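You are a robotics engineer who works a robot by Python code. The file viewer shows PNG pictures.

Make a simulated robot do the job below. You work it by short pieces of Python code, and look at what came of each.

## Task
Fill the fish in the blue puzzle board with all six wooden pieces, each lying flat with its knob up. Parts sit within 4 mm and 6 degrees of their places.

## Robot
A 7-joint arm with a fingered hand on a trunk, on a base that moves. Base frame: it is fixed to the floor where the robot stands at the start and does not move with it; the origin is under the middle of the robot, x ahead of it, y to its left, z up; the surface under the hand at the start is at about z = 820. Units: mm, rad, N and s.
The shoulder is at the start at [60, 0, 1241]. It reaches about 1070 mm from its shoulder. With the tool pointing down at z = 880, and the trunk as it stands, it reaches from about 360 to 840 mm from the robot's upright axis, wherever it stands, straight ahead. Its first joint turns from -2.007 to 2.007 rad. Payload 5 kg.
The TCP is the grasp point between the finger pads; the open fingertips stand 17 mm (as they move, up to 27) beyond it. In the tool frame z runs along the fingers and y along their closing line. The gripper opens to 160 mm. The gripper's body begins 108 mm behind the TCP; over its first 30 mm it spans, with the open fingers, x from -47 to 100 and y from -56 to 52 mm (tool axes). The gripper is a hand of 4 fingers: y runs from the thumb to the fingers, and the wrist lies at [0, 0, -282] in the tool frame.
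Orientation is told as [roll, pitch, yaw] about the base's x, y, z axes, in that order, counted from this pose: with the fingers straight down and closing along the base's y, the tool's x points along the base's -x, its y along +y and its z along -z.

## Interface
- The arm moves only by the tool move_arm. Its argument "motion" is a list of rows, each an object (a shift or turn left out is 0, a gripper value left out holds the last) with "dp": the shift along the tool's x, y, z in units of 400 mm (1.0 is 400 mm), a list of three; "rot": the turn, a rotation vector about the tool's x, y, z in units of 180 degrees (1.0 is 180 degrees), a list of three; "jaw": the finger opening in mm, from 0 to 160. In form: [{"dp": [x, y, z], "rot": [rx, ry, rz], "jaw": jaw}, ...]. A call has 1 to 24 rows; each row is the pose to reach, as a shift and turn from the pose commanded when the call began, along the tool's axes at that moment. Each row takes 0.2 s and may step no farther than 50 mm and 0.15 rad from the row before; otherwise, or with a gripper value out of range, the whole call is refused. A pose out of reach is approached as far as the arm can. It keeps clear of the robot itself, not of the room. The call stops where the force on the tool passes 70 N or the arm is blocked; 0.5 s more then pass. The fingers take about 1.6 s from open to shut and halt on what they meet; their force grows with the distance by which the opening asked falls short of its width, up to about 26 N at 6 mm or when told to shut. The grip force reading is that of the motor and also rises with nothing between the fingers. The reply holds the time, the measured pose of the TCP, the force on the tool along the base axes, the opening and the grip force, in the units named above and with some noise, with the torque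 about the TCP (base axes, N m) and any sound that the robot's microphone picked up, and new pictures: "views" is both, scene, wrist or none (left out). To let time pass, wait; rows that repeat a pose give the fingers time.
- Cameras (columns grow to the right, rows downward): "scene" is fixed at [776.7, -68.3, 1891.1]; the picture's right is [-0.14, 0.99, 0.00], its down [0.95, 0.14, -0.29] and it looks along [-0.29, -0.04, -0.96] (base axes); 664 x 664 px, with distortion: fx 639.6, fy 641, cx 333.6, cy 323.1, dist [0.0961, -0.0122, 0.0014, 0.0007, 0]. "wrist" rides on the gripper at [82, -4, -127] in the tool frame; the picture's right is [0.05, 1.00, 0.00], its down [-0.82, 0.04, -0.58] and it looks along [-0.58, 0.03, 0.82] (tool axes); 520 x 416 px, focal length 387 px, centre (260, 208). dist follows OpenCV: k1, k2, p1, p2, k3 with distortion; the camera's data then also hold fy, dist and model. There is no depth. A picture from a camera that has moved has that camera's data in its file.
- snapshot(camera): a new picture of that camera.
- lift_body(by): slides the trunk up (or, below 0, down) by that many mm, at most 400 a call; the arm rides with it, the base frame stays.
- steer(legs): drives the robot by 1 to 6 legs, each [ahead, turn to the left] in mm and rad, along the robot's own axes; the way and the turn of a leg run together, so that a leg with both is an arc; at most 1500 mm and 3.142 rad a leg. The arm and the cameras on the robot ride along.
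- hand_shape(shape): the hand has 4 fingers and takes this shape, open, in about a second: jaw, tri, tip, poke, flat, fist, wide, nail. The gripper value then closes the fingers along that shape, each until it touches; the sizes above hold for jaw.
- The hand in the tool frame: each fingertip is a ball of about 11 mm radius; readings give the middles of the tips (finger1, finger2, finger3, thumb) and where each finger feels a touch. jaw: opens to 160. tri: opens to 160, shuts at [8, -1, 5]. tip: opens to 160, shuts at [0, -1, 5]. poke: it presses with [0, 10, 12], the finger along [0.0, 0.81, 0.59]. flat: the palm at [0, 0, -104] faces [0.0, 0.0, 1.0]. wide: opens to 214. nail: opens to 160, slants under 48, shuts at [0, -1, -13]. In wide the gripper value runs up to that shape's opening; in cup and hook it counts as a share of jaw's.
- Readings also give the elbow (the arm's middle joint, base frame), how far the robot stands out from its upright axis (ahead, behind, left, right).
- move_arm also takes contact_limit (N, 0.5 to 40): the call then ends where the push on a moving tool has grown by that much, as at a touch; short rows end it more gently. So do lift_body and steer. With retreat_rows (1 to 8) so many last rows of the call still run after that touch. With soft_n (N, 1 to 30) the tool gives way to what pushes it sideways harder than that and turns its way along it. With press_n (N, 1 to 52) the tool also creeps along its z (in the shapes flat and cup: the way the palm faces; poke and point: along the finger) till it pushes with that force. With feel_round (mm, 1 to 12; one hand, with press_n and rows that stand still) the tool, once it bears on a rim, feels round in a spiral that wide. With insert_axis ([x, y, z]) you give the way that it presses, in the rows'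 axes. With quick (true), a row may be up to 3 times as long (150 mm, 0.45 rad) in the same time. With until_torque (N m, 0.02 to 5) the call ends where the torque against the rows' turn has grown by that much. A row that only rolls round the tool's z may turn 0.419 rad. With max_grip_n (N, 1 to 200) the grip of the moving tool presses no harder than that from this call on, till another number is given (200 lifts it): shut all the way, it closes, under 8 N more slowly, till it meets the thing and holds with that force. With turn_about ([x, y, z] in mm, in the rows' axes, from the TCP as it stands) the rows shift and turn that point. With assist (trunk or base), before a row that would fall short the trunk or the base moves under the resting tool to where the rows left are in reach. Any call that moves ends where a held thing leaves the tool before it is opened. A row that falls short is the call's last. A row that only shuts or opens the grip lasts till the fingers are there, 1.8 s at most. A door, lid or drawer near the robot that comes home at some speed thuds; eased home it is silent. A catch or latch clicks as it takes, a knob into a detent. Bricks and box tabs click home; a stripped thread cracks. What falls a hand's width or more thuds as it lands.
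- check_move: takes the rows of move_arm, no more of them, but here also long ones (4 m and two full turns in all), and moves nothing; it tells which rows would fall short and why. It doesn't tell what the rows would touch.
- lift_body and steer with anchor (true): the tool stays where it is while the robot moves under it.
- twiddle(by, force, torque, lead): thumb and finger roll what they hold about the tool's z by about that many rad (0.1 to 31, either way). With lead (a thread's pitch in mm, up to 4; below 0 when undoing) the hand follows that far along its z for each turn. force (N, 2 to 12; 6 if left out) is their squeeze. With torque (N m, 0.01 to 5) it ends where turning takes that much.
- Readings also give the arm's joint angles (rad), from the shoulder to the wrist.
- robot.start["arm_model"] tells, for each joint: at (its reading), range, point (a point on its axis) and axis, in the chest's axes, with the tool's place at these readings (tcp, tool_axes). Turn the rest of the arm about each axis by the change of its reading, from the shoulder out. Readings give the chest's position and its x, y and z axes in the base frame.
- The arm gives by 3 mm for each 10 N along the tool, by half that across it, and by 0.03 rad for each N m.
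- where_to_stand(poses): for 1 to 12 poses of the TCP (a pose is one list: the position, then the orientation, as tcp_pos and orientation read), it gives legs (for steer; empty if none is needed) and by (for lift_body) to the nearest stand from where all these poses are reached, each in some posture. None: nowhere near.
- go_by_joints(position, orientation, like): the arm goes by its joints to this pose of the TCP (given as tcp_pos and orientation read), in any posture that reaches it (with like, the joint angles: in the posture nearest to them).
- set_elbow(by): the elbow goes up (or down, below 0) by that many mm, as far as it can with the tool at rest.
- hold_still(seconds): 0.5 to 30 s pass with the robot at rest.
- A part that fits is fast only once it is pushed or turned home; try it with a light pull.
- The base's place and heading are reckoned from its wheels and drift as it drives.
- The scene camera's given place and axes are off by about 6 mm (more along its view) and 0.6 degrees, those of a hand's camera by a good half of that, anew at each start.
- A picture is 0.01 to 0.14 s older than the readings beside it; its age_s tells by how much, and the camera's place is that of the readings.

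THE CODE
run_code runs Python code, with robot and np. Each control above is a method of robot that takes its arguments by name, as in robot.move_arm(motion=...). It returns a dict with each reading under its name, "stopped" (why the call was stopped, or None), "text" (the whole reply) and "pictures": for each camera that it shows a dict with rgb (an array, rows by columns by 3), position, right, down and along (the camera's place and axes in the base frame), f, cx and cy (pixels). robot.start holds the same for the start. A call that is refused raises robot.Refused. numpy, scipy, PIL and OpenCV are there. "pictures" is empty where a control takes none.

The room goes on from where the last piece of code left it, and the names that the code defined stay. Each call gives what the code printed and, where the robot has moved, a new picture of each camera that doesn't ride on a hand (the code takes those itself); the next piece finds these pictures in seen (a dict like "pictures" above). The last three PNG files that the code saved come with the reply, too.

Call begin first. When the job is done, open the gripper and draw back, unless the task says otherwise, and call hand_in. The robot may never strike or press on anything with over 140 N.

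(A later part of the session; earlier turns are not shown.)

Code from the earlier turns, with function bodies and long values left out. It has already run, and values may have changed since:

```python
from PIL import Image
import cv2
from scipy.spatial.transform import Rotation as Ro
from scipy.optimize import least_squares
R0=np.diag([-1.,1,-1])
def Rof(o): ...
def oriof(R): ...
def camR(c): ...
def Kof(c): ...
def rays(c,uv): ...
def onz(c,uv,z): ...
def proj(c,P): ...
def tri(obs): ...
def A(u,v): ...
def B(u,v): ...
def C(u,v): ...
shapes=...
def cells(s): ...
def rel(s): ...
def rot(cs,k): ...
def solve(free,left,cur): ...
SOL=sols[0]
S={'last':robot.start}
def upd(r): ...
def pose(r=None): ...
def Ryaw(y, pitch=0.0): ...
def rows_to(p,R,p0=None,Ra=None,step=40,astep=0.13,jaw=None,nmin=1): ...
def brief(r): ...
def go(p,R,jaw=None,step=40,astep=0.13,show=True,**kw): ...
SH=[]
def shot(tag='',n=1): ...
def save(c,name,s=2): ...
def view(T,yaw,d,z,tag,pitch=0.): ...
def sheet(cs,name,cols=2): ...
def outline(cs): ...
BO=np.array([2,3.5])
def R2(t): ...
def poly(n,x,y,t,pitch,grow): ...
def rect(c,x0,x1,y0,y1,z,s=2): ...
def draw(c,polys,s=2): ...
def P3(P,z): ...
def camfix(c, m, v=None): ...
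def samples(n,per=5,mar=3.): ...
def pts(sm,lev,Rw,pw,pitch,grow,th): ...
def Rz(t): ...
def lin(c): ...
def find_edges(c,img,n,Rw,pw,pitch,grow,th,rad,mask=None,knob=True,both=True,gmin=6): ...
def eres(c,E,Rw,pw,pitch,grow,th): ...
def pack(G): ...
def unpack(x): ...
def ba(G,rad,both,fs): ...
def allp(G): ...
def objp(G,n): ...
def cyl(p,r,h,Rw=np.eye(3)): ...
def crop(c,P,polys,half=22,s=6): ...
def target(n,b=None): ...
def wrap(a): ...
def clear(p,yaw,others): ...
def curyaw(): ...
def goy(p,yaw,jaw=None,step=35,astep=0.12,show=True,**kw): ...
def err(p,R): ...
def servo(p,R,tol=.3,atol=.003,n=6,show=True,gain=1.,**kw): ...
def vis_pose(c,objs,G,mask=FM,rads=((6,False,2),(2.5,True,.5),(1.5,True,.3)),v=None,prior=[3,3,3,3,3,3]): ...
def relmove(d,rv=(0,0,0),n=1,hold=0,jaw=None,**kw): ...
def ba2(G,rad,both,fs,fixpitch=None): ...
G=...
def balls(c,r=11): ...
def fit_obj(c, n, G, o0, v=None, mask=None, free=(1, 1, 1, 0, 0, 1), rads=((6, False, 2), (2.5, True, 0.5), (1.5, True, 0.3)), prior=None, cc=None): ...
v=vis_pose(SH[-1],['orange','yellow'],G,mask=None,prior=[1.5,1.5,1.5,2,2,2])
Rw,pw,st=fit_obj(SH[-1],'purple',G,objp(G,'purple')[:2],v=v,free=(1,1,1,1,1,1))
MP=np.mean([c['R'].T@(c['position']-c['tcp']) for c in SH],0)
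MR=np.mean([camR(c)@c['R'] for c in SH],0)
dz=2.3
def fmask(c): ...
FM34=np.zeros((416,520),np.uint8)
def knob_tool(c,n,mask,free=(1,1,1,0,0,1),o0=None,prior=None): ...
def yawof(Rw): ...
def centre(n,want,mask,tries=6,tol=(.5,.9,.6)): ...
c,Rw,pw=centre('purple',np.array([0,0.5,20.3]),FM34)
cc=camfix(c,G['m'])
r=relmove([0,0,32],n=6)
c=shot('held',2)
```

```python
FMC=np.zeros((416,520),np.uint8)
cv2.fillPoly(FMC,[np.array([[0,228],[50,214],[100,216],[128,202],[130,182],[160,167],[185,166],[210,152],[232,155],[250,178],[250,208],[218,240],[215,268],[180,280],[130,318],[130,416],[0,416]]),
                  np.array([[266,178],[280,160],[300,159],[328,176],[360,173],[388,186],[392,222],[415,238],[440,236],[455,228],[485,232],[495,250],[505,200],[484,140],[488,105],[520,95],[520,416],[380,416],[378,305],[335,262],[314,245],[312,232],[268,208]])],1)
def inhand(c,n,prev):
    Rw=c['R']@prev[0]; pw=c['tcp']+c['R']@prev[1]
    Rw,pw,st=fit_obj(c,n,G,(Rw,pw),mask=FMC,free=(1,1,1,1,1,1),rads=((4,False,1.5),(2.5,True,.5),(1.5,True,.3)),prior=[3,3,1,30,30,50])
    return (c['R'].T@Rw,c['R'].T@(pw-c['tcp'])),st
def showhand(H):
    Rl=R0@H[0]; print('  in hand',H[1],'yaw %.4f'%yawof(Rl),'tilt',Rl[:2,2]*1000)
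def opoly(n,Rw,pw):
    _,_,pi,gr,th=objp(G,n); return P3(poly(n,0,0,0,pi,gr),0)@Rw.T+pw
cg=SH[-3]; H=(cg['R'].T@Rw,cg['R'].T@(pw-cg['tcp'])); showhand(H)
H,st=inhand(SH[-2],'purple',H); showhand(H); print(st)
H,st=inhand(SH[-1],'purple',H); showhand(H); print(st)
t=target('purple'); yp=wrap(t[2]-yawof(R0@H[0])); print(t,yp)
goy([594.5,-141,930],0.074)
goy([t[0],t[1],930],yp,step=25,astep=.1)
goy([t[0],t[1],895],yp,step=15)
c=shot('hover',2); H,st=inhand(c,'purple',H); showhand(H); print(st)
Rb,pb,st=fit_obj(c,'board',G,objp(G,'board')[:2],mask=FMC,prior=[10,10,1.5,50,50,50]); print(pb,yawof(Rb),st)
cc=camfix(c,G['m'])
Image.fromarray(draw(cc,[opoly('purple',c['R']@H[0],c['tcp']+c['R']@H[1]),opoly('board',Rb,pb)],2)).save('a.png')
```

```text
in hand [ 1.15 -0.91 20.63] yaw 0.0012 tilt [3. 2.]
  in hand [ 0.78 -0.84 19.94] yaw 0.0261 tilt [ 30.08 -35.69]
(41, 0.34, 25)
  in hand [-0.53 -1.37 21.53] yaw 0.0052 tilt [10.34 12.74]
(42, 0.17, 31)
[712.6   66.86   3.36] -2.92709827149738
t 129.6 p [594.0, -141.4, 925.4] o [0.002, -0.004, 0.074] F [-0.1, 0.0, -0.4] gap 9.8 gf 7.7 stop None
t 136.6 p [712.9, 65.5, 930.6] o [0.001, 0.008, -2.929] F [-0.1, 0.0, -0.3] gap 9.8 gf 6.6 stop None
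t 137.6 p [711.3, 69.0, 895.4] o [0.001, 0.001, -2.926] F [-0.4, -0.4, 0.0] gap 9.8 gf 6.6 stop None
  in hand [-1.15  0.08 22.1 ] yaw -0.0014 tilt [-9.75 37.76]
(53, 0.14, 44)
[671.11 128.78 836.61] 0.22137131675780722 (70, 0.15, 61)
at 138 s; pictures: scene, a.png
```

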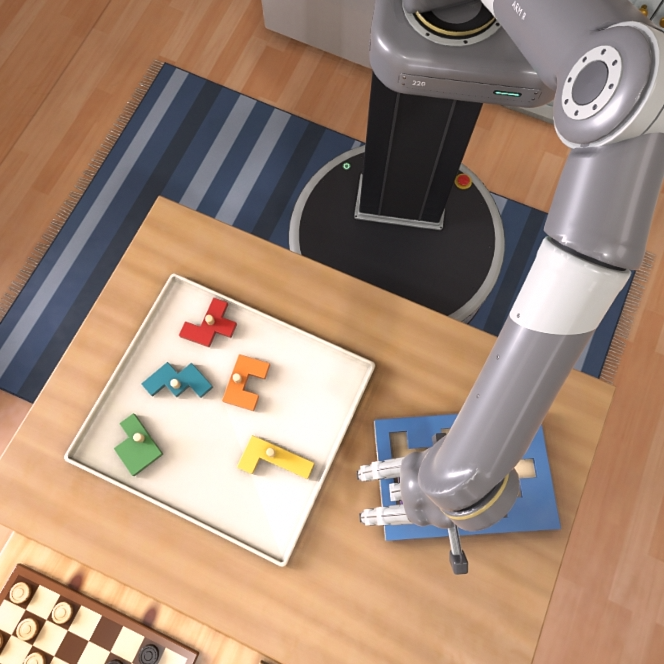

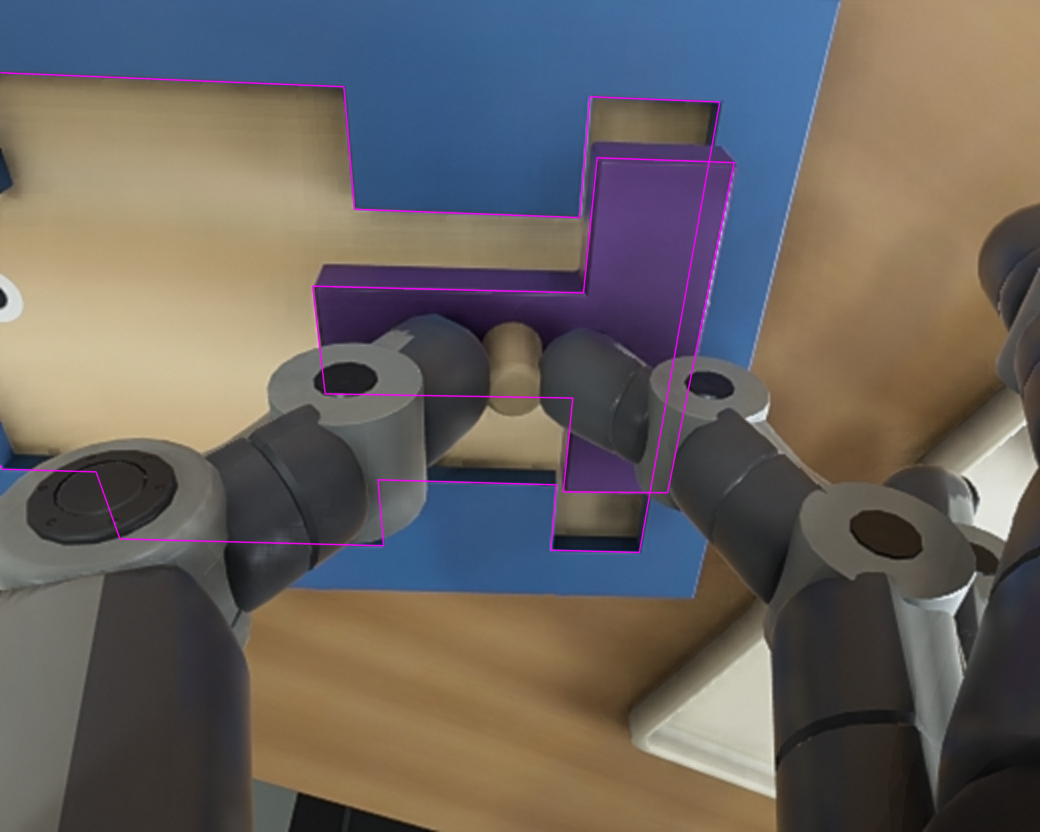

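```python
PLACED={}   # name -> (x,y,yaw) in board frame
def solid_mask(cc,n,Rw,pw,pad=3,knob=True):
    m=np.zeros((416,520),np.uint8); _,_,pi,gr,th=objp(G,n)
    T=opoly(n,Rw,pw); Bt=T-Rw[:,2]*th; ut=proj(cc,T); ub=proj(cc,Bt)
    cv2.fillPoly(m,[np.round(ut).astype(np.int32)],1); cv2.fillPoly(m,[np.round(ub).astype(np.int32)],1)
    for i in range(len(T)): cv2.fillConvexPoly(m,np.round([ut[i-1],ut[i],ub[i],ub[i-1]]).astype(np.int32),1)
    if knob: cv2.fillConvexPoly(m,cv2.convexHull(np.round(proj(cc,np.vstack(cyl(pw,6.5,20,Rw)))).astype(np.int32)),1)
    return cv2.dilate(m,np.ones((2*pad+1,2*pad+1),np.uint8)) if pad else m
def inhand(c,n,H0):
    Rw=c['R']@H0[0]; pw=c['tcp']+c['R']@H0[1]
    Rw,pw,st=fit_obj(c,n,G,(Rw,pw),mask=FMC,free=(1,1,1,1,1,1),rads=((4,False,1.5),(2.5,True,.5),(1.5,True,.3)),prior=[3,3,.15,4,4,50])
    return (c['R'].T@Rw,c['R'].T@(pw-c['tcp'])),st
def btarget(n):
    k,o,_=SOL[n]; return np.r_[(np.array(o)-BO)*G['pc'][1],k*np.pi/2]
BRD=[*objp(G,'board')[:2]]
def seatz(): return G['pc'][3]-G['bd'][3]
def placed_pose(m,Rb,pb):
    q=PLACED[m]; return Rb@Rz(q[2]),pb+Rb@np.r_[q[:2],seatz()]
def measure(n,H0,c=None,pic=None,zs=.5,quiet=False):
    c=c or shot('hover',2); cc=camfix(c,G['m'])
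    H,st=inhand(c,n,H0); Rw=c['R']@H[0]; pw=c['tcp']+c['R']@H[1]
    mk=FMC|solid_mask(cc,n,Rw,pw)
    for m in PLACED: mk=mk|solid_mask(cc,m,*placed_pose(m,*BRD),pad=4)
    Rb,pb,sb=fit_obj(c,'board',G,(BRD[0],np.r_[BRD[1][:2],G['bd'][0]]),mask=mk,prior=[10,10,zs,50,50,50],rads=((5,False,2),(2.5,True,.5),(1.5,True,.3)))
    bot=pw-Rw[:,2]*G['pc'][3]; q=Rb.T@(bot-pb); t=btarget(n)
    e=np.r_[q[:2]-t[:2],wrap(yawof(Rb.T@Rw)-t[2])]
    if not quiet: print(' off %.2f %.2f  yaw %.1f mrad  bottom over board top %.2f | tcp'%(e[0],e[1],e[2]*1000,q[2]),c['tcp'],'board',pb,'%.4f'%yawof(Rb),sb,'hand',H[1],(R0@H[0])[:2,2]*1000,st)
    if pic: Image.fromarray(draw(cc,[opoly(n,Rw,pw),opoly('board',Rb,pb)]+[opoly(m,*placed_pose(m,Rb,pb)) for m in PLACED],2)).save(pic)
    return e,q[2],Rb,pb
H0=(cg['R'].T@Rw,cg['R'].T@(pw-cg['tcp'])); showhand(H0)
measure('purple',H0,c=SH[-1]); measure('purple',H0,c=SH[-1],zs=3)
for d in (-5,-5,-5):
    r=upd(robot.lift_body(by=d)); brief(r); print(r['joint angles'],r['chest position'])
    measure('purple',H0); measure('purple',H0,c=SH[-1],zs=3)
```

```text
in hand [ 1.15 -0.91 20.63] yaw 0.0012 tilt [3. 2.]
 off -1.29 3.68  yaw 1.0 mrad  bottom over board top 25.63 | tcp [712.7  69.2 894.4] board [671.22 128.64 836.94] 0.2228 (64, 0.18, 58) hand [-0.67 -0.72 20.66] [4.38 3.44] (39, 0.27, 30)
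 off -1.14 3.62  yaw 2.1 mrad  bottom over board top 25.92 | tcp [712.7  69.2 894.4] board [671.12 128.71 836.64] 0.2217 (64, 0.16, 57) hand [-0.67 -0.72 20.66] [4.38 3.44] (39, 0.27, 30)
t 138.9 p [709.9, 68.9, 888.5] o [0.001, 0.001, -2.926] F [-0.1, 0.3, -0.6] gap 9.8 gf 7.0 stop None
[-0.456, 1.091, -0.574, 1.346, 0.384, 1.049, 0.785] [0.5, -0.8, 1242.8]
 off -1.75 2.91  yaw 8.5 mrad  bottom over board top 18.87 | tcp [710.1  69.1 888. ] board [672.31 129.28 837.42] 0.2188 (64, 0.14, 58) hand [ 2.41  0.22 20.53] [1.95 2.03] (41, 0.32, 30)
 off -1.71 2.88  yaw 8.6 mrad  bottom over board top 18.98 | tcp [710.1  69.1 888. ] board [672.27 129.3  837.31] 0.2187 (65, 0.13, 59) hand [ 2.41  0.22 20.53] [1.95 2.03] (41, 0.32, 30)
t 140.2 p [711.7, 68.6, 884.8] o [0.003, 0.001, -2.926] F [-0.1, -0.3, -0.1] gap 9.8 gf 6.8 stop None
[-0.456, 1.091, -0.576, 1.347, 0.382, 1.049, 0.784] [-0.1, 0.6, 1239.0]
 off -1.41 2.90  yaw 3.6 mrad  bottom over board top 15.77 | tcp [711.7  68.3 884.7] board [670.11 129.68 837.09] 0.2205 (68, 0.17, 58) hand [-0.63 -1.79 20.66] [4.77 3.4 ] (38, 0.21, 28)
 off -1.34 2.85  yaw 4.0 mrad  bottom over board top 15.96 | tcp [711.7  68.3 884.7] board [670.05 129.73 836.9 ] 0.2201 (68, 0.17, 60) hand [-0.63 -1.79 20.66] [4.77 3.4 ] (38, 0.21, 28)
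t 141.4 p [711.7, 67.7, 879.7] o [0.001, 0.001, -2.926] F [-0.5, -0.1, -0.3] gap 9.8 gf 6.7 stop None
[-0.456, 1.091, -0.574, 1.347, 0.384, 1.047, 0.784] [-0.2, -0.6, 1233.4]
 off 1.40 2.76  yaw -5.2 mrad  bottom over board top 8.75 | tcp [711.7  67.7 879.3] board [669.64 128.65 838.78] 0.2215 (74, 0.15, 65) hand [ 1.72 -1.4  20.6 ] [3.58 2.08] (23, 0.08, 18)
 off 1.38 2.76  yaw -5.3 mrad  bottom over board top 8.70 | tcp [711.7  67.7 879.3] board [669.66 128.65 838.82] 0.2216 (74, 0.16, 65) hand [ 1.72 -1.4  20.6 ] [3.58 2.08] (23, 0.08, 18)
at 142 s; pictures: scene
```

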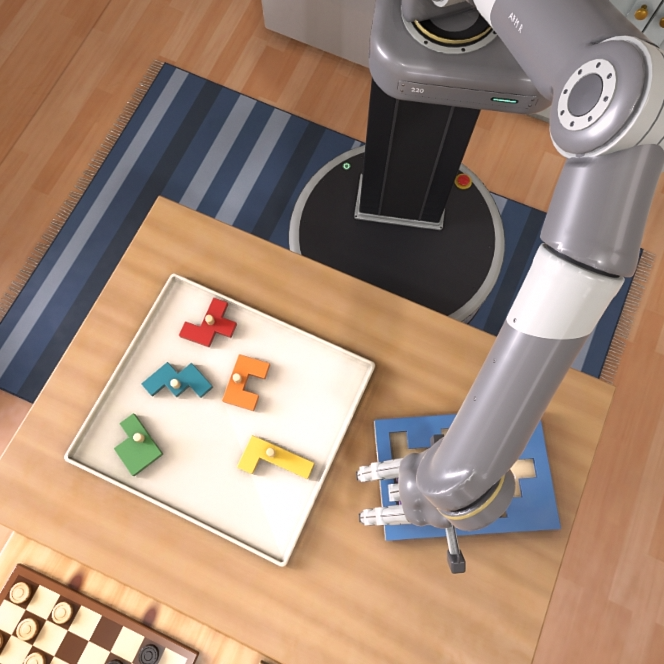

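```python
D=np.array([np.r_[c['R'].T@(c['position']-c['tcp'])-MP,Ro.from_matrix((camR(c)@c['R']).T@MR).as_rotvec()*1000] for c in SH]); print(D[-16:]); print(D.std(0))
U,_,Vt=np.linalg.svd(MR); MR=U@Vt
def fromcam(c):
    # take the tool pose from the picture's own camera pose, with a fixed mount
    U,_,Vt=np.linalg.svd(camR(c)); R=(U@Vt).T@MR
    c['tcp_read']=c.get('tcp_read',c['tcp']); c['R']=R; c['tcp']=np.array(c['position'])-R@MP; return c
_shot=shot
def shot(tag='',n=1): return fromcam(_shot(tag,n))
for c in SH[-10:]: fromcam(c)
k,Rw,pw,st=knob_tool(cg,'purple',FM34,prior=[10,10,1,50,50,100.]); H0=(cg['R'].T@Rw,k); showhand(H0)
for c in SH[-6:-4]: H,st=inhand(c,'purple',H0); showhand(H); print(st)
for c in SH[-4:]: measure('purple',H0,c=c,pic='a.png')
```

```text
[[ 0.59 -0.23  0.85  0.35 -0.74 -0.33]
 [ 2.01  0.14 -1.8  -0.06 -0.07 -1.76]
 [-0.31  2.69 -0.11 -0.68  0.22  1.92]
 [ 1.52 -0.41 -0.28  2.16 -0.52 -0.99]
 [ 0.13  0.56 -0.71  0.44  0.7   0.04]
 [-0.59 -0.21  0.27 -0.05 -0.88  0.35]
 [-0.71  1.49  0.07  0.82  1.07  0.75]
 [ 2.38  1.72 -1.83 -1.11 -0.35  0.08]
 [-0.14  0.97  0.11  1.51  1.48  0.04]
 [ 1.64 -0.01 -0.2  -0.06  0.93 -0.76]
 [ 1.77  0.12 -0.12  0.91 -0.02 -0.8 ]
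 [ 0.23 -0.56  1.78  0.95 -0.52  1.6 ]
 [-0.25  0.79  1.44  0.12  0.31 -0.67]
 [ 3.5   0.99 -0.96 -1.08  1.55  1.31]
 [-0.25 -0.14  1.14  1.16  1.11  0.4 ]
 [-0.18 -0.43 -0.66 -0.33 -1.89 -0.74]]
[1.02 0.88 0.85 1.36 1.05 1.12]
  in hand [-0.63 -0.98 20.75] yaw 0.0004 tilt [2.07 2.06]
  in hand [-1.04 -0.53 20.68] yaw 0.0098 tilt [2.48 1.8 ]
(41, 0.25, 27)
  in hand [-1.04 -0.4  20.69] yaw 0.0124 tilt [1.97 2.51]
(45, 0.24, 31)
 off -1.92 3.05  yaw 5.4 mrad  bottom over board top 24.11 | tcp [712.68  68.35 892.94] board [671.2  128.68 836.89] 0.2224 (65, 0.19, 57) hand [-1.09 -0.95 20.75] [1.05 2.27] (41, 0.17, 31)
 off -1.51 3.01  yaw 7.3 mrad  bottom over board top 19.49 | tcp [713.92  68.89 888.84] board [672.31 129.28 837.42] 0.2188 (64, 0.14, 58) hand [-1.08 -0.95 20.75] [0.99 2.16] (41, 0.16, 31)
 off -1.97 2.38  yaw 6.9 mrad  bottom over board top 14.45 | tcp [711.53  68.58 883.47] board [670.11 129.68 837.09] 0.2205 (68, 0.17, 58) hand [-1.07 -0.94 20.75] [1.04 2.11] (41, 0.18, 31)
 off -1.91 2.57  yaw 6.5 mrad  bottom over board top 9.44 | tcp [711.22  67.93 880.12] board [669.65 128.67 838.78] 0.2215 (77, 0.14, 66) hand [-1.08 -0.89 20.72] [1.49 2.22] (39, 0.26, 28)
at 142 s; pictures: a.png
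```

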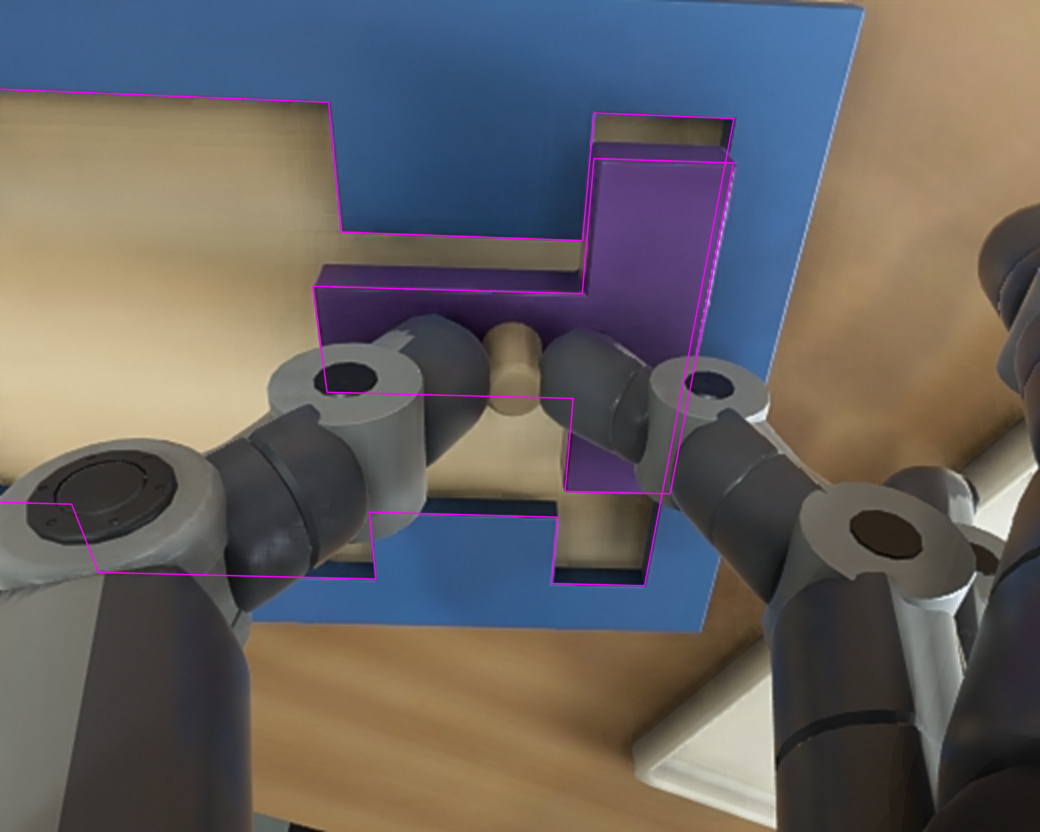

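```python
def align(n,H0,bias=(0,0,0),tol=.3,atol=.006,tries=8,pic='a.png',gain=.85):
    for i in range(tries+1):
        e,h,Rb,pb=measure(n,H0,zs=2,pic=pic); BRD[:]=[Rb,np.r_[pb[:2],G['bd'][0]]]
        e=e-np.array(bias)
        if (abs(e[:2]).max()<tol and abs(e[2])<atol) or i==tries: break
        relmove(-gain*(Rb@np.r_[e[:2],0]),[0,0,-gain*e[2] if abs(e[2])>atol*.5 else 0])
    return e,h
e,h=align('purple',H0,bias=(.2,-.2,0),tol=.6)
r=upd(robot.lift_body(by=-(h-2.5))); brief(r)
e,h=align('purple',H0,bias=(.2,-.2,0))
```

```text
off -1.91 2.54  yaw 6.2 mrad  bottom over board top 9.37 | tcp [711.22  67.93 880.12] board [669.64 128.7  838.85] 0.2216 (77, 0.17, 69) hand [-1.07 -0.89 20.72] [1.43 2.21] (39, 0.24, 29)
 off -0.31 0.07  yaw 6.0 mrad  bottom over board top 9.20 | tcp [714.25  66.27 878.41] board [670.65 129.14 837.31] 0.2210 (74, 0.19, 65) hand [-1.07 -0.89 20.72] [1.34 2.24] (40, 0.25, 28)
 off -0.14 -0.96  yaw -3.3 mrad  bottom over board top 9.10 | tcp [714.01  66.63 877.66] board [669.97 130.49 836.65] 0.2223 (68, 0.17, 62) hand [-1.03 -0.89 20.72] [-0.23  2.22] (41, 0.27, 28)
 off 0.05 -0.16  yaw -2.7 mrad  bottom over board top 8.83 | tcp [714.19  66.87 877.52] board [670.15 129.89 836.79] 0.2214 (70, 0.19, 65) hand [-1.02 -0.88 20.72] [-0.57  2.2 ] (41, 0.28, 29)
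t 146.5 p [715.4, 66.2, 874.6] o [0.002, 0.001, -2.936] F [0.4, -0.1, 0.2] gap 9.8 gf 6.8 stop None
 off 0.23 -0.19  yaw -1.2 mrad  bottom over board top 2.94 | tcp [715.06  66.4  873.14] board [670.95 128.99 838.31] 0.2213 (79, 0.2, 67) hand [-1.   -0.45 20.7 ] [-0.59  1.24] (44, 0.4, 25)
at 147 s; pictures: scene, a.png
```

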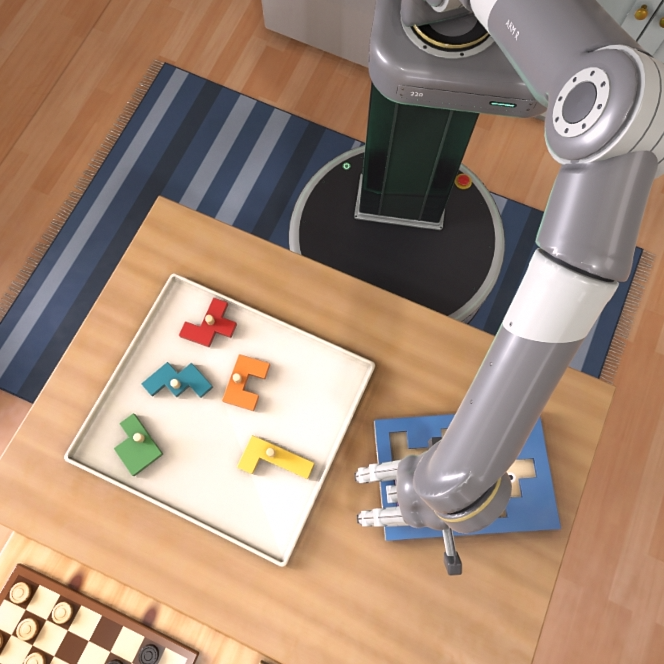

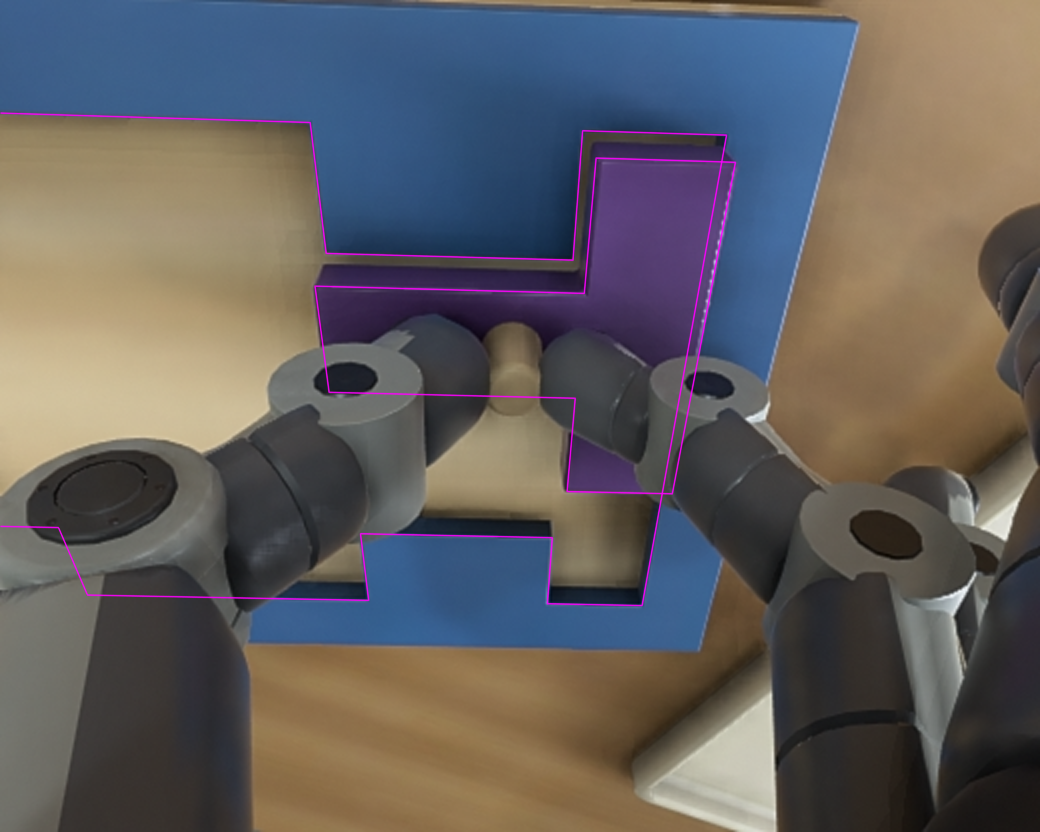

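```python
def lower(n,H0,h,steps=16,meas=True):
    f0=np.array(upd(robot.hold_still(seconds=1))['mean force']); floor=-G['bd'][3]
    for i in range(steps):
        d=2. if h-floor>3 else 1.
        r=upd(robot.lift_body(by=-d)); h-=d
        if r['stopped']: brief(r)
        r=upd(robot.hold_still(seconds=.7)); f=np.array(r['mean force'])-f0
        print('h %.1f'%h,'F',f,'gap',r['finger_gap'],'grip',r['grip_force'],r.get('sound',''))
        if f[2]>1.2 or np.hypot(*f[:2])>2 or h<floor-2: break
    return h,f
h,f=lower('purple',H0,h)
e,h,Rb,pb=measure('purple',H0,zs=2,pic='a.png')
```

```text
h 0.9 F [-0.35 -0.16  0.02] gap 9.8 grip 6.8 
h -1.1 F [0.04 0.1  0.17] gap 9.8 grip 7.1 
h -3.1 F [-0.17 -0.09  0.77] gap 9.8 grip 7.5 
h -5.1 F [-0.21 -0.09  0.05] gap 9.8 grip 7.0 
h -6.1 F [-0.11 -0.04  0.55] gap 9.8 grip 7.2 
h -7.1 F [-0.07  0.37  0.54] gap 9.9 grip 6.9 
h -8.1 F [-0.26  0.13  1.43] gap 9.9 grip 6.9 
 off 0.25 -0.48  yaw -2.1 mrad  bottom over board top -7.76 | tcp [713.48  66.42 862.52] board [669.5  129.37 838.32] 0.2207 (71, 0.18, 59) hand [-0.86 -0.52 20.78] [-0.25  1.44] (32, 0.12, 25)
at 158 s; pictures: scene, a.png
```

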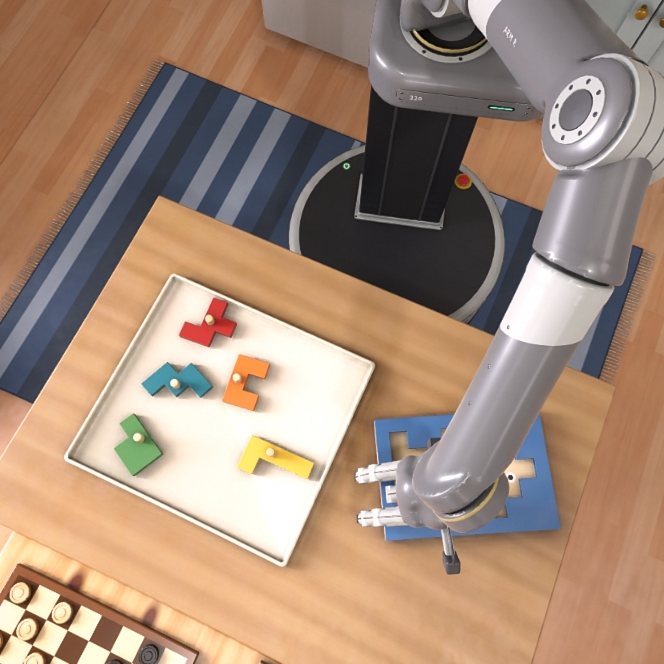

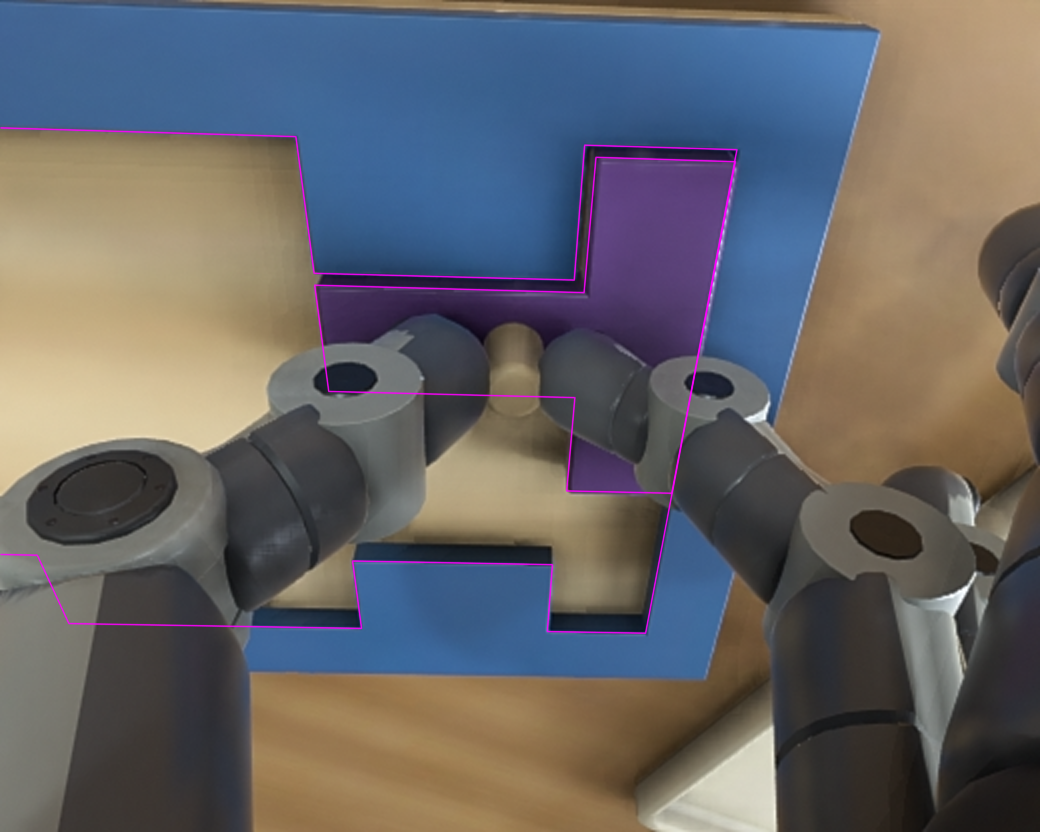

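```python
def release():
    r=upd(robot.move_arm(motion=[{'jaw':18}])); brief(r)
    r=upd(robot.move_arm(motion=[{'jaw':26}])); r=upd(robot.hold_still(seconds=1.)); brief(r); print(r['fingertips'],r.get('touch'))
    up=1247.7-r['chest position'][2]
    r=upd(robot.lift_body(by=float(max(up,25)))); brief(r)
    r=relmove([0,0,45],n=3,jaw=34); brief(r)
def survey(c,mask,pic='a.png',upd_=True):
    cc=camfix(c,G['m']); mk=mask.copy()
    for m in PLACED: mk=mk|solid_mask(cc,m,*placed_pose(m,*BRD),pad=3)
    Rb,pb,sb=fit_obj(c,'board',G,(BRD[0],np.r_[BRD[1][:2],G['bd'][0]]),mask=mk,prior=[10,10,1,50,50,50],rads=((5,False,2),(2.5,True,.5),(1.5,True,.3)))
    print('board',pb,'%.4f'%yawof(Rb),sb); pl=[opoly('board',Rb,pb)]
    for m in PLACED:
        res=fit_top(c,cc,m,Rb,pb,mask)
        if res is None: continue
        q,st=res; e=q-btarget(m); print('  ',m,'off %.2f %.2f yaw %.1f mrad'%(e[0],e[1],wrap(e[2])*1000),st)
        if upd_ and st[2]>20: PLACED[m]=q
        pl.append(opoly(m,Rb@Rz(q[2]),pb+Rb@np.r_[q[:2],seatz()]))
    Image.fromarray(draw(cc,pl,2)).save(pic)
def fit_top(c,cc,m,Rb,pb,mask):
    q=np.array(PLACED[m],float); _,_,pi,gr,th=objp(G,m); mk=mask.copy()
    for o in PLACED:
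        if o!=m: cv2.fillConvexPoly(mk,cv2.convexHull(np.round(proj(cc,np.vstack(cyl(placed_pose(o,Rb,pb)[1],8.5,22)))).astype(np.int32)),1)
    ps=lambda q:(Rb@Rz(q[2]),pb+Rb@np.r_[q[:2],seatz()])
    for rad,fs in ((2,.6),(1.25,.3)):
        E=find_edges(cc,lin(c),m,*ps(q),pi,gr,0.,rad,mask=mk,both=True)
        if E is None or len(E)<8: return None
        def f(y):
            r=eres(cc,E,*ps(y),pi,gr,0.); return np.r_[np.sign(r)*np.sqrt(np.log1p((r/fs)**2))*.7,(y-PLACED[m])/[2,2,.05]]
        q=least_squares(f,q,x_scale=[1,1,.02]).x
    r=eres(cc,E,*ps(q),pi,gr,0.)
    return q,(len(r),round(float(np.median(abs(r))),2),int((abs(r)<.5).sum()))
release()
PLACED['purple']=btarget('purple')+e
c=shot('after',2); survey(c,FM34)
```

```text
t 158.8 p [714.4, 67.5, 861.8] o [0.002, 0.001, -2.936] F [-0.2, 0.4, 0.7] gap 16.3 gf 0.1 stop None
t 160.7 p [714.4, 67.5, 861.8] o [0.002, 0.001, -2.936] F [0.2, 0.4, -0.2] gap 26.0 gf 0.1 stop None
[[30.4, 124.2, -14.5], [0.0, 21.8, 5.7], [-29.9, 122.9, -11.5], [-0.4, -26.3, 3.5]] None
t 161.7 p [713.7, 67.0, 893.1] o [0.002, 0.001, -2.936] F [0.0, 0.0, -0.1] gap 26.0 gf 0.1 stop None
t 162.8 p [714.0, 65.4, 938.3] o [0.003, 0.001, -2.936] F [0.0, -0.1, -0.2] gap 33.9 gf 0.1 stop None
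board [669.58 128.01 839.07] 0.2181 (91, 0.16, 85)
   purple off 0.44 -1.27 yaw 2.1 mrad (51, 0.17, 43)
at 163 s; pictures: scene, a.png
```

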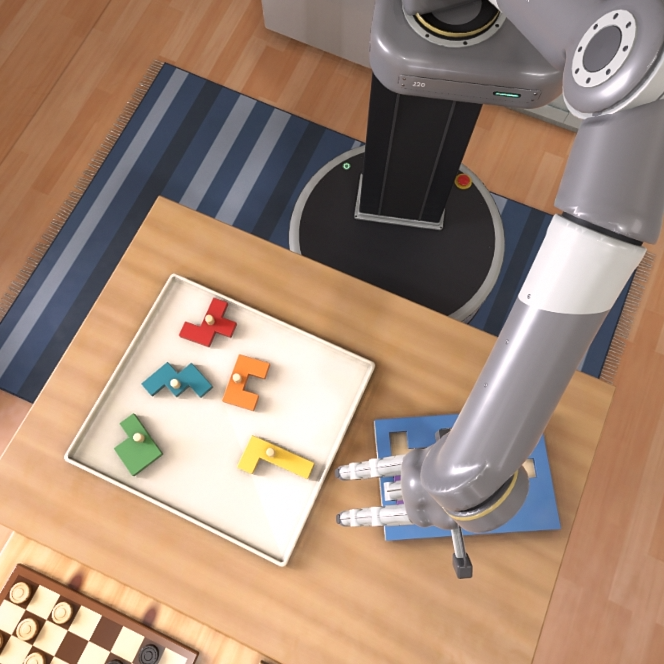

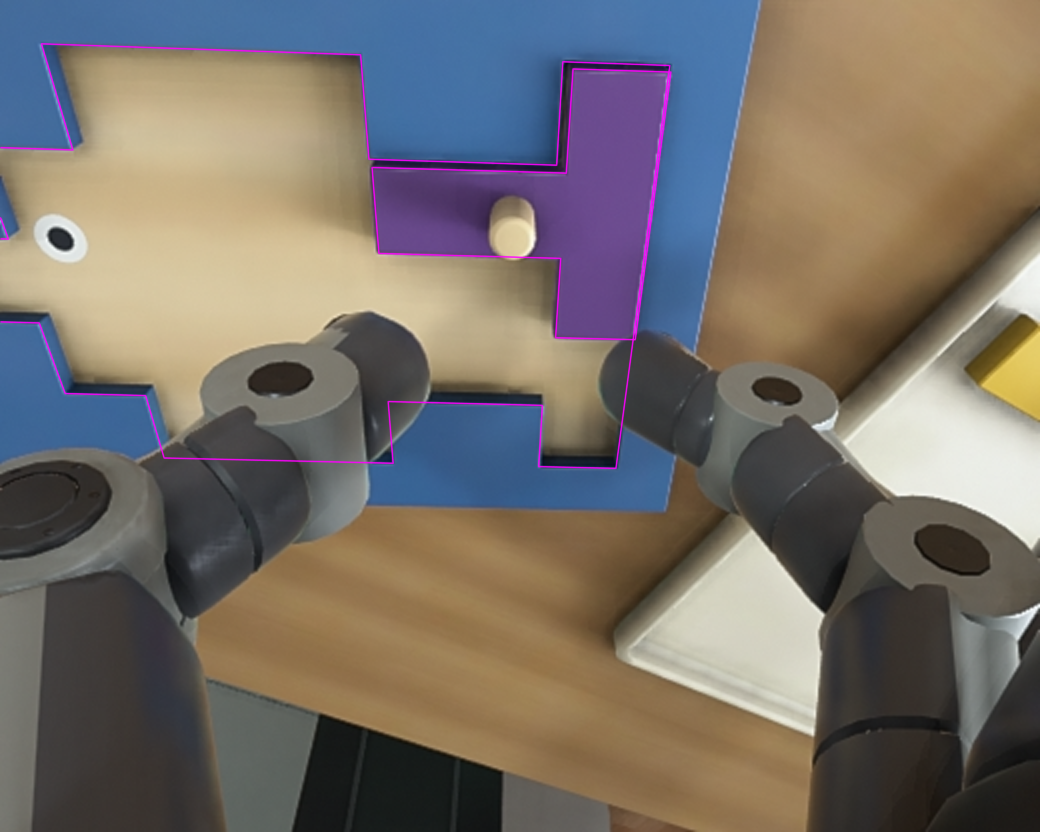

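```python
import itertools
def clear(p,yaw,others):
    R=Ryaw(yaw)
    if not len(others): return 999,999
    def seg(a,b):
        a=p[:2]+(R@np.r_[a,0])[:2]; b=p[:2]+(R@np.r_[b,0])[:2]
        return min(np.linalg.norm(a+(b-a)*np.clip((q-a)@(b-a)/((b-a)@(b-a)),0,1)-q) for q in others)
    return round(min(seg([30,80],[30,125]),seg([-30,80],[-30,125]))),round(seg([0,-40],[0,40]))
def options(n,rest,done):
    com=np.mean(rel(shapes[n]),0); ph=np.arctan2(com[1],com[0]); o=G['obj'][n]; t=target(n); out=[]
    for yp in o[2]+ph-np.pi/2+np.pi*np.arange(-2,3):
        for d in wrap(t[2]-o[2])+2*np.pi*np.arange(-1,2):
            if -4.3<yp<0.4 and -3.6<yp+d<1.1:
                a=clear(o,yp,[G['obj'][m][:2] for m in rest]); b=clear(t,yp+d,[target(m)[:2] for m in done])
                out.append((min(a+b),round(yp,3),round(yp+d,3),a,b))
    return max(out)
res=[]
for pm in itertools.permutations(['teal','red','green','orange','yellow']):
    op=[options(n,pm[j+1:],('purple',)+pm[:j]) for j,n in enumerate(pm)]
    res.append((sorted(o[0] for o in op),pm,op))
res.sort(key=lambda x:x[0],reverse=True)
for r_ in res[:6]:
    print(r_[0],r_[1]); 
    for n,o in zip(r_[1],r_[2]): print('    ',n,o)
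```

```text
[18, 23, 44, 56, 88] ('teal', 'green', 'orange', 'red', 'yellow')
     teal (18, np.float64(-1.461), np.float64(1.005), (18, 68), (120, 40))
     green (88, np.float64(-1.862), np.float64(-0.887), (226, 147), (93, 88))
     orange (44, np.float64(-0.154), np.float64(0.22), (67, 90), (97, 44))
     red (56, np.float64(-1.775), np.float64(-1.351), (156, 221), (58, 56))
     yellow (23, np.float64(-1.049), np.float64(-2.136), (999, 999), (23, 28))
[18, 23, 44, 56, 88] ('teal', 'green', 'orange', 'yellow', 'red')
     teal (18, np.float64(-1.461), np.float64(1.005), (18, 68), (120, 40))
     green (88, np.float64(-1.862), np.float64(-0.887), (226, 147), (93, 88))
     orange (44, np.float64(-0.154), np.float64(0.22), (67, 90), (97, 44))
     yellow (23, np.float64(-1.049), np.float64(-2.136), (326, 207), (23, 28))
     red (56, np.float64(-1.775), np.float64(-1.351), (999, 999), (58, 56))
[18, 23, 28, 56, 88] ('teal', 'green', 'yellow', 'orange', 'red')
     teal (18, np.float64(-1.461), np.float64(1.005), (18, 68), (120, 40))
     green (88, np.float64(-1.862), np.float64(-0.887), (226, 147), (93, 88))
     yellow (23, np.float64(-1.049), np.float64(-2.136), (214, 94), (23, 28))
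     orange (28, np.float64(-0.154), np.float64(0.22), (167, 90), (97, 28))
     red (56, np.float64(-1.775), np.float64(-1.351), (999, 999), (58, 56))
[18, 23, 28, 47, 56] ('teal', 'yellow', 'green', 'orange', 'red')
     teal (18, np.float64(-1.461), np.float64(1.005), (18, 68), (120, 40))
     yellow (23, np.float64(-1.049), np.float64(-2.136), (214, 94), (23, 28))
     green (47, np.float64(-1.862), np.float64(-0.887), (240, 147), (47, 50))
     orange (28, np.float64(-0.154), np.float64(0.22), (167, 90), (97, 28))
     red (56, np.float64(-1.775), np.float64(-1.351), (999, 999), (58, 56))
[18, 23, 28, 47, 56] ('yellow', 'teal', 'green', 'orange', 'red')
     yellow (23, np.float64(-1.049), np.float64(-2.136), (214, 94), (23, 28))
     teal (18, np.float64(-1.461), np.float64(1.005), (18, 68), (67, 40))
     green (47, np.float64(-1.862), np.float64(-0.887), (240, 147), (47, 50))
     orange (28, np.float64(-0.154), np.float64(0.22), (167, 90), (97, 28))
     red (56, np.float64(-1.775), np.float64(-1.351), (999, 999), (58, 56))
[18, 23, 26, 53, 88] ('teal', 'green', 'red', 'orange', 'yellow')
     teal (18, np.float64(-1.461), np.float64(1.005), (18, 68), (120, 40))
     green (88, np.float64(-1.862), np.float64(-0.887), (226, 147), (93, 88))
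     red (53, np.float64(-1.775), np.float64(-1.351), (53, 91), (122, 58))
     orange (26, np.float64(-3.295), np.float64(-2.922), (185, 110), (26, 32))
     yellow (23, np.float64(-1.049), np.float64(-2.136), (999, 999), (23, 28))
at 163 s; pictures: none, as the robot has not moved
```

```python
def options(n,rest,done):
    com=np.mean(rel(shapes[n]),0); ph=np.arctan2(com[1],com[0]); o=G['obj'][n]; t=target(n); out=[]
    for dv in np.arange(-.45,.46,.05):
      for yp in o[2]+ph-np.pi/2+dv+np.pi*np.arange(-2,3):
        for d in wrap(t[2]-o[2])+2*np.pi*np.arange(-1,2):
            if -4.3<yp<0.4 and -3.6<yp+d<1.1:
                a=clear(o,yp,[G['obj'][m][:2] for m in rest]); b=clear(t,yp+d,[target(m)[:2] for m in done])
                out.append((round(min(min(a+b),32)-abs(dv)*10,2),round(float(dv),2),round(float(yp),3),round(float(yp+d),3),a,b))
    return max(out)
res=[]
for pm in itertools.permutations(['teal','red','green','orange','yellow']):
    op=[options(n,pm[j+1:],('purple',)+pm[:j]) for j,n in enumerate(pm)]
    res.append((sorted(o[0] for o in op),pm,op))
res.sort(key=lambda x:x[0],reverse=True)
for r_ in res[:6]:
    print(r_[0],r_[1]); 
    for n,o in zip(r_[1],r_[2]): print('    ',n,o)
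```

```text
[np.float64(24.5), np.float64(28.5), np.float64(30.5), np.float64(32.0), np.float64(32.0)] ('yellow', 'green', 'teal', 'orange', 'red')
     yellow (np.float64(28.5), 0.35, -0.699, -1.786, (209, 96), (32, 40))
     green (np.float64(32.0), -0.0, -1.862, -0.887, (181, 61), (47, 50))
     teal (np.float64(24.5), -0.45, -1.911, 0.555, (146, 81), (29, 45))
     orange (np.float64(30.5), 0.15, -0.004, 0.37, (158, 96), (86, 32))
     red (np.float64(32.0), -0.0, -1.775, -1.351, (999, 999), (58, 56))
[np.float64(24.5), np.float64(28.5), np.float64(30.5), np.float64(32.0), np.float64(32.0)] ('yellow', 'green', 'orange', 'teal', 'red')
     yellow (np.float64(28.5), 0.35, -0.699, -1.786, (209, 96), (32, 40))
     green (np.float64(32.0), -0.0, -1.862, -0.887, (181, 61), (47, 50))
     orange (np.float64(30.5), 0.15, -0.004, 0.37, (158, 63), (86, 32))
     teal (np.float64(24.5), -0.45, -1.911, 0.555, (202, 81), (29, 45))
     red (np.float64(32.0), -0.0, -1.775, -1.351, (999, 999), (58, 56))
[np.float64(24.5), np.float64(28.5), np.float64(29.0), np.float64(32.0), np.float64(32.0)] ('orange', 'yellow', 'green', 'teal', 'red')
     orange (np.float64(32.0), -0.0, -0.154, 0.22, (67, 66), (167, 44))
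     yellow (np.float64(28.5), 0.35, -0.699, -1.786, (263, 156), (32, 37))
     green (np.float64(29.0), 0.3, -1.562, -0.587, (173, 66), (34, 59))
     teal (np.float64(24.5), -0.45, -1.911, 0.555, (202, 81), (29, 45))
     red (np.float64(32.0), -0.0, -1.775, -1.351, (999, 999), (58, 56))
[np.float64(24.5), np.float64(28.5), np.float64(29.0), np.float64(30.5), np.float64(32.0)] ('yellow', 'orange', 'green', 'teal', 'red')
     yellow (np.float64(28.5), 0.35, -0.699, -1.786, (209, 96), (32, 40))
     orange (np.float64(30.5), 0.15, -0.004, 0.37, (158, 63), (104, 32))
     green (np.float64(29.0), 0.3, -1.562, -0.587, (173, 66), (34, 59))
     teal (np.float64(24.5), -0.45, -1.911, 0.555, (202, 81), (29, 45))
     red (np.float64(32.0), -0.0, -1.775, -1.351, (999, 999), (58, 56))
[np.float64(24.5), np.float64(26.5), np.float64(28.5), np.float64(30.5), np.float64(32.0)] ('yellow', 'green', 'orange', 'red', 'teal')
     yellow (np.float64(28.5), 0.35, -0.699, -1.786, (209, 96), (32, 40))
     green (np.float64(32.0), -0.0, -1.862, -0.887, (181, 61), (47, 50))
     orange (np.float64(30.5), 0.15, -0.004, 0.37, (158, 63), (86, 32))
     red (np.float64(26.5), -0.05, -1.825, -1.401, (27, 81), (55, 55))
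     teal (np.float64(24.5), -0.45, -1.911, 0.555, (999, 999), (29, 45))
[np.float64(24.5), np.float64(26.5), np.float64(28.5), np.float64(29.0), np.float64(32.0)] ('orange', 'yellow', 'green', 'red', 'teal')
     orange (np.float64(32.0), -0.0, -0.154, 0.22, (67, 66), (167, 44))
     yellow (np.float64(28.5), 0.35, -0.699, -1.786, (263, 156), (32, 37))
     green (np.float64(29.0), 0.3, -1.562, -0.587, (173, 66), (34, 59))
     red (np.float64(26.5), -0.05, -1.825, -1.401, (27, 81), (55, 55))
     teal (np.float64(24.5), -0.45, -1.911, 0.555, (999, 999), (29, 45))
at 163 s; pictures: none, as the robot has not moved
```

```python
PLAN={'red':-1.775,'teal':-4.60,'yellow':-0.699,'green':-1.862,'orange':-0.004}
od=list(PLAN)
for j,n in enumerate(od):
    o=G['obj'][n]; t=target(n); yq=PLAN[n]+wrap(t[2]-o[2])
    print(n,yq,clear(o,PLAN[n],[G['obj'][m][:2] for m in od[j+1:]]),clear(t,yq,[target(m)[:2] for m in ['purple']+od[:j]]))
def knobfit(c,n,o0,wide=False):
    rads=((7,False,3),(4,False,1.5),(2.5,True,.5),(1.5,True,.3)) if wide else ((5,False,2),(2.5,True,.5),(1.5,True,.3))
    Rw,pw,st=fit_obj(c,n,G,o0,mask=FM34,prior=[10,10,.6,50,50,100.],rads=rads)
    return c['R'].T@(pw-c['tcp']),Rw,pw,st
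def approach(n,yaw):
    o=G['obj'][n]; p=pose()[0]
    if p[2]<925: goy([p[0],p[1],935],curyaw())
    goy([o[0],o[1],935],yaw,jaw=34)
    goy([o[0],o[1],880],yaw,step=20)
    o0=objp(G,n)[:2]
    for i in range(4):
        c=shot('grasp',2); k,Rw,pw,st=knobfit(c,n,o0,True); print('  knob in tool',k,'pw',pw,'%.4f'%yawof(Rw),st)
        e=c['R']@(k-[0,-.6,0]); e[2]=0
        if abs(e).max()<.7: break
        relmove(e*.9)
    relmove([0,0,-(k[2]-24)],n=3)
    for i in range(6):
        c=shot('grasp',2); k,Rw,pw,st=knobfit(c,n,o0,True); print('  knob in tool',k,'pw',pw,'%.4f'%yawof(Rw),st,S['last'].get('mean force'),S['last'].get('touch'))
        e=k-[0,-.6,20.6]
        if (abs(e)<[.5,.8,.6]).all() or i==5: break
        relmove(c['R']@e*.85)
    cc=camfix(c,G['m']); Image.fromarray(draw(cc,[opoly(n,Rw,pw)]+cyl(pw,6,20),2)).save('a.png')
    return (c['R'].T@Rw,k)
def grab(n,H0):
    r=upd(robot.move_arm(motion=[{'jaw':20}]))
    r=upd(robot.move_arm(motion=[{'jaw':0}],max_grip_n=7)); r=upd(robot.hold_still(seconds=1.5)); brief(r); print(r['fingertips'],r.get('touch'),r['mean force'])
    if not 7<r['finger_gap']<14: return None
    r=relmove([0,0,32],n=6); brief(r)
    c=shot('held',2); H,st=inhand(c,n,H0); showhand(H0); showhand(H); print(st)
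    Rw,pw,st=fit_obj(c,n,G,(c['R']@H[0],c['tcp']+c['R']@H[1]),mask=FMC,free=(1,1,1,1,1,1),rads=((3,False,1),(2.5,True,.5),(1.5,True,.3)),prior=[3,3,.5,40,40,50]); showhand((c['R'].T@Rw,c['R'].T@(pw-c['tcp']))); print(st)
    Image.fromarray(draw(camfix(c,G['m']),[opoly(n,c['R']@H[0],c['tcp']+c['R']@H[1])],2)).save('b.png')
    return H
H0=approach('red',PLAN['red'])
```

```text
red -1.351572727610992 (21, 81) (122, 140)
teal -2.1334498413816094 (97, 68) (41, 39)
yellow -1.7866590763628345 (209, 96) (32, 40)
green -0.8879282724274775 (240, 147) (7, 43)
orange 0.36928866223532353 (999, 999) (23, 27)
t 166.4 p [486.2, -320.6, 936.6] o [-0.007, 0.006, -1.77] F [0.7, -0.2, -0.1] gap 33.9 gf 0.0 stop None
t 167.4 p [482.5, -321.8, 878.8] o [0.002, -0.001, -1.773] F [0.2, -0.4, -0.7] gap 34.1 gf 0.0 stop None
  knob in tool [ 0.56  1.14 43.6 ] pw [ 484.58 -320.44  836.32] -0.2035 (53, 0.35, 33)
  knob in tool [ 0.47 -0.61 42.83] pw [ 484.87 -319.93  835.52] -0.2021 (51, 0.26, 36)
  knob in tool [ 0.69  0.37 24.43] pw [ 483.21 -319.35  835.71] -0.2056 (48, 0.29, 31) [0.05, 0.25, -0.03] None
  knob in tool [-0.69 -0.76 21.84] pw [ 483.37 -320.03  835.72] -0.2008 (52, 0.29, 36) [0.13, 0.11, -0.24] None
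  knob in tool [ 0.04 -1.13 21.11] pw [ 484.03 -319.89  836.44] -0.2025 (50, 0.28, 34) [0.08, -0.57, 0.16] None
at 172 s; pictures: scene, a.png
```

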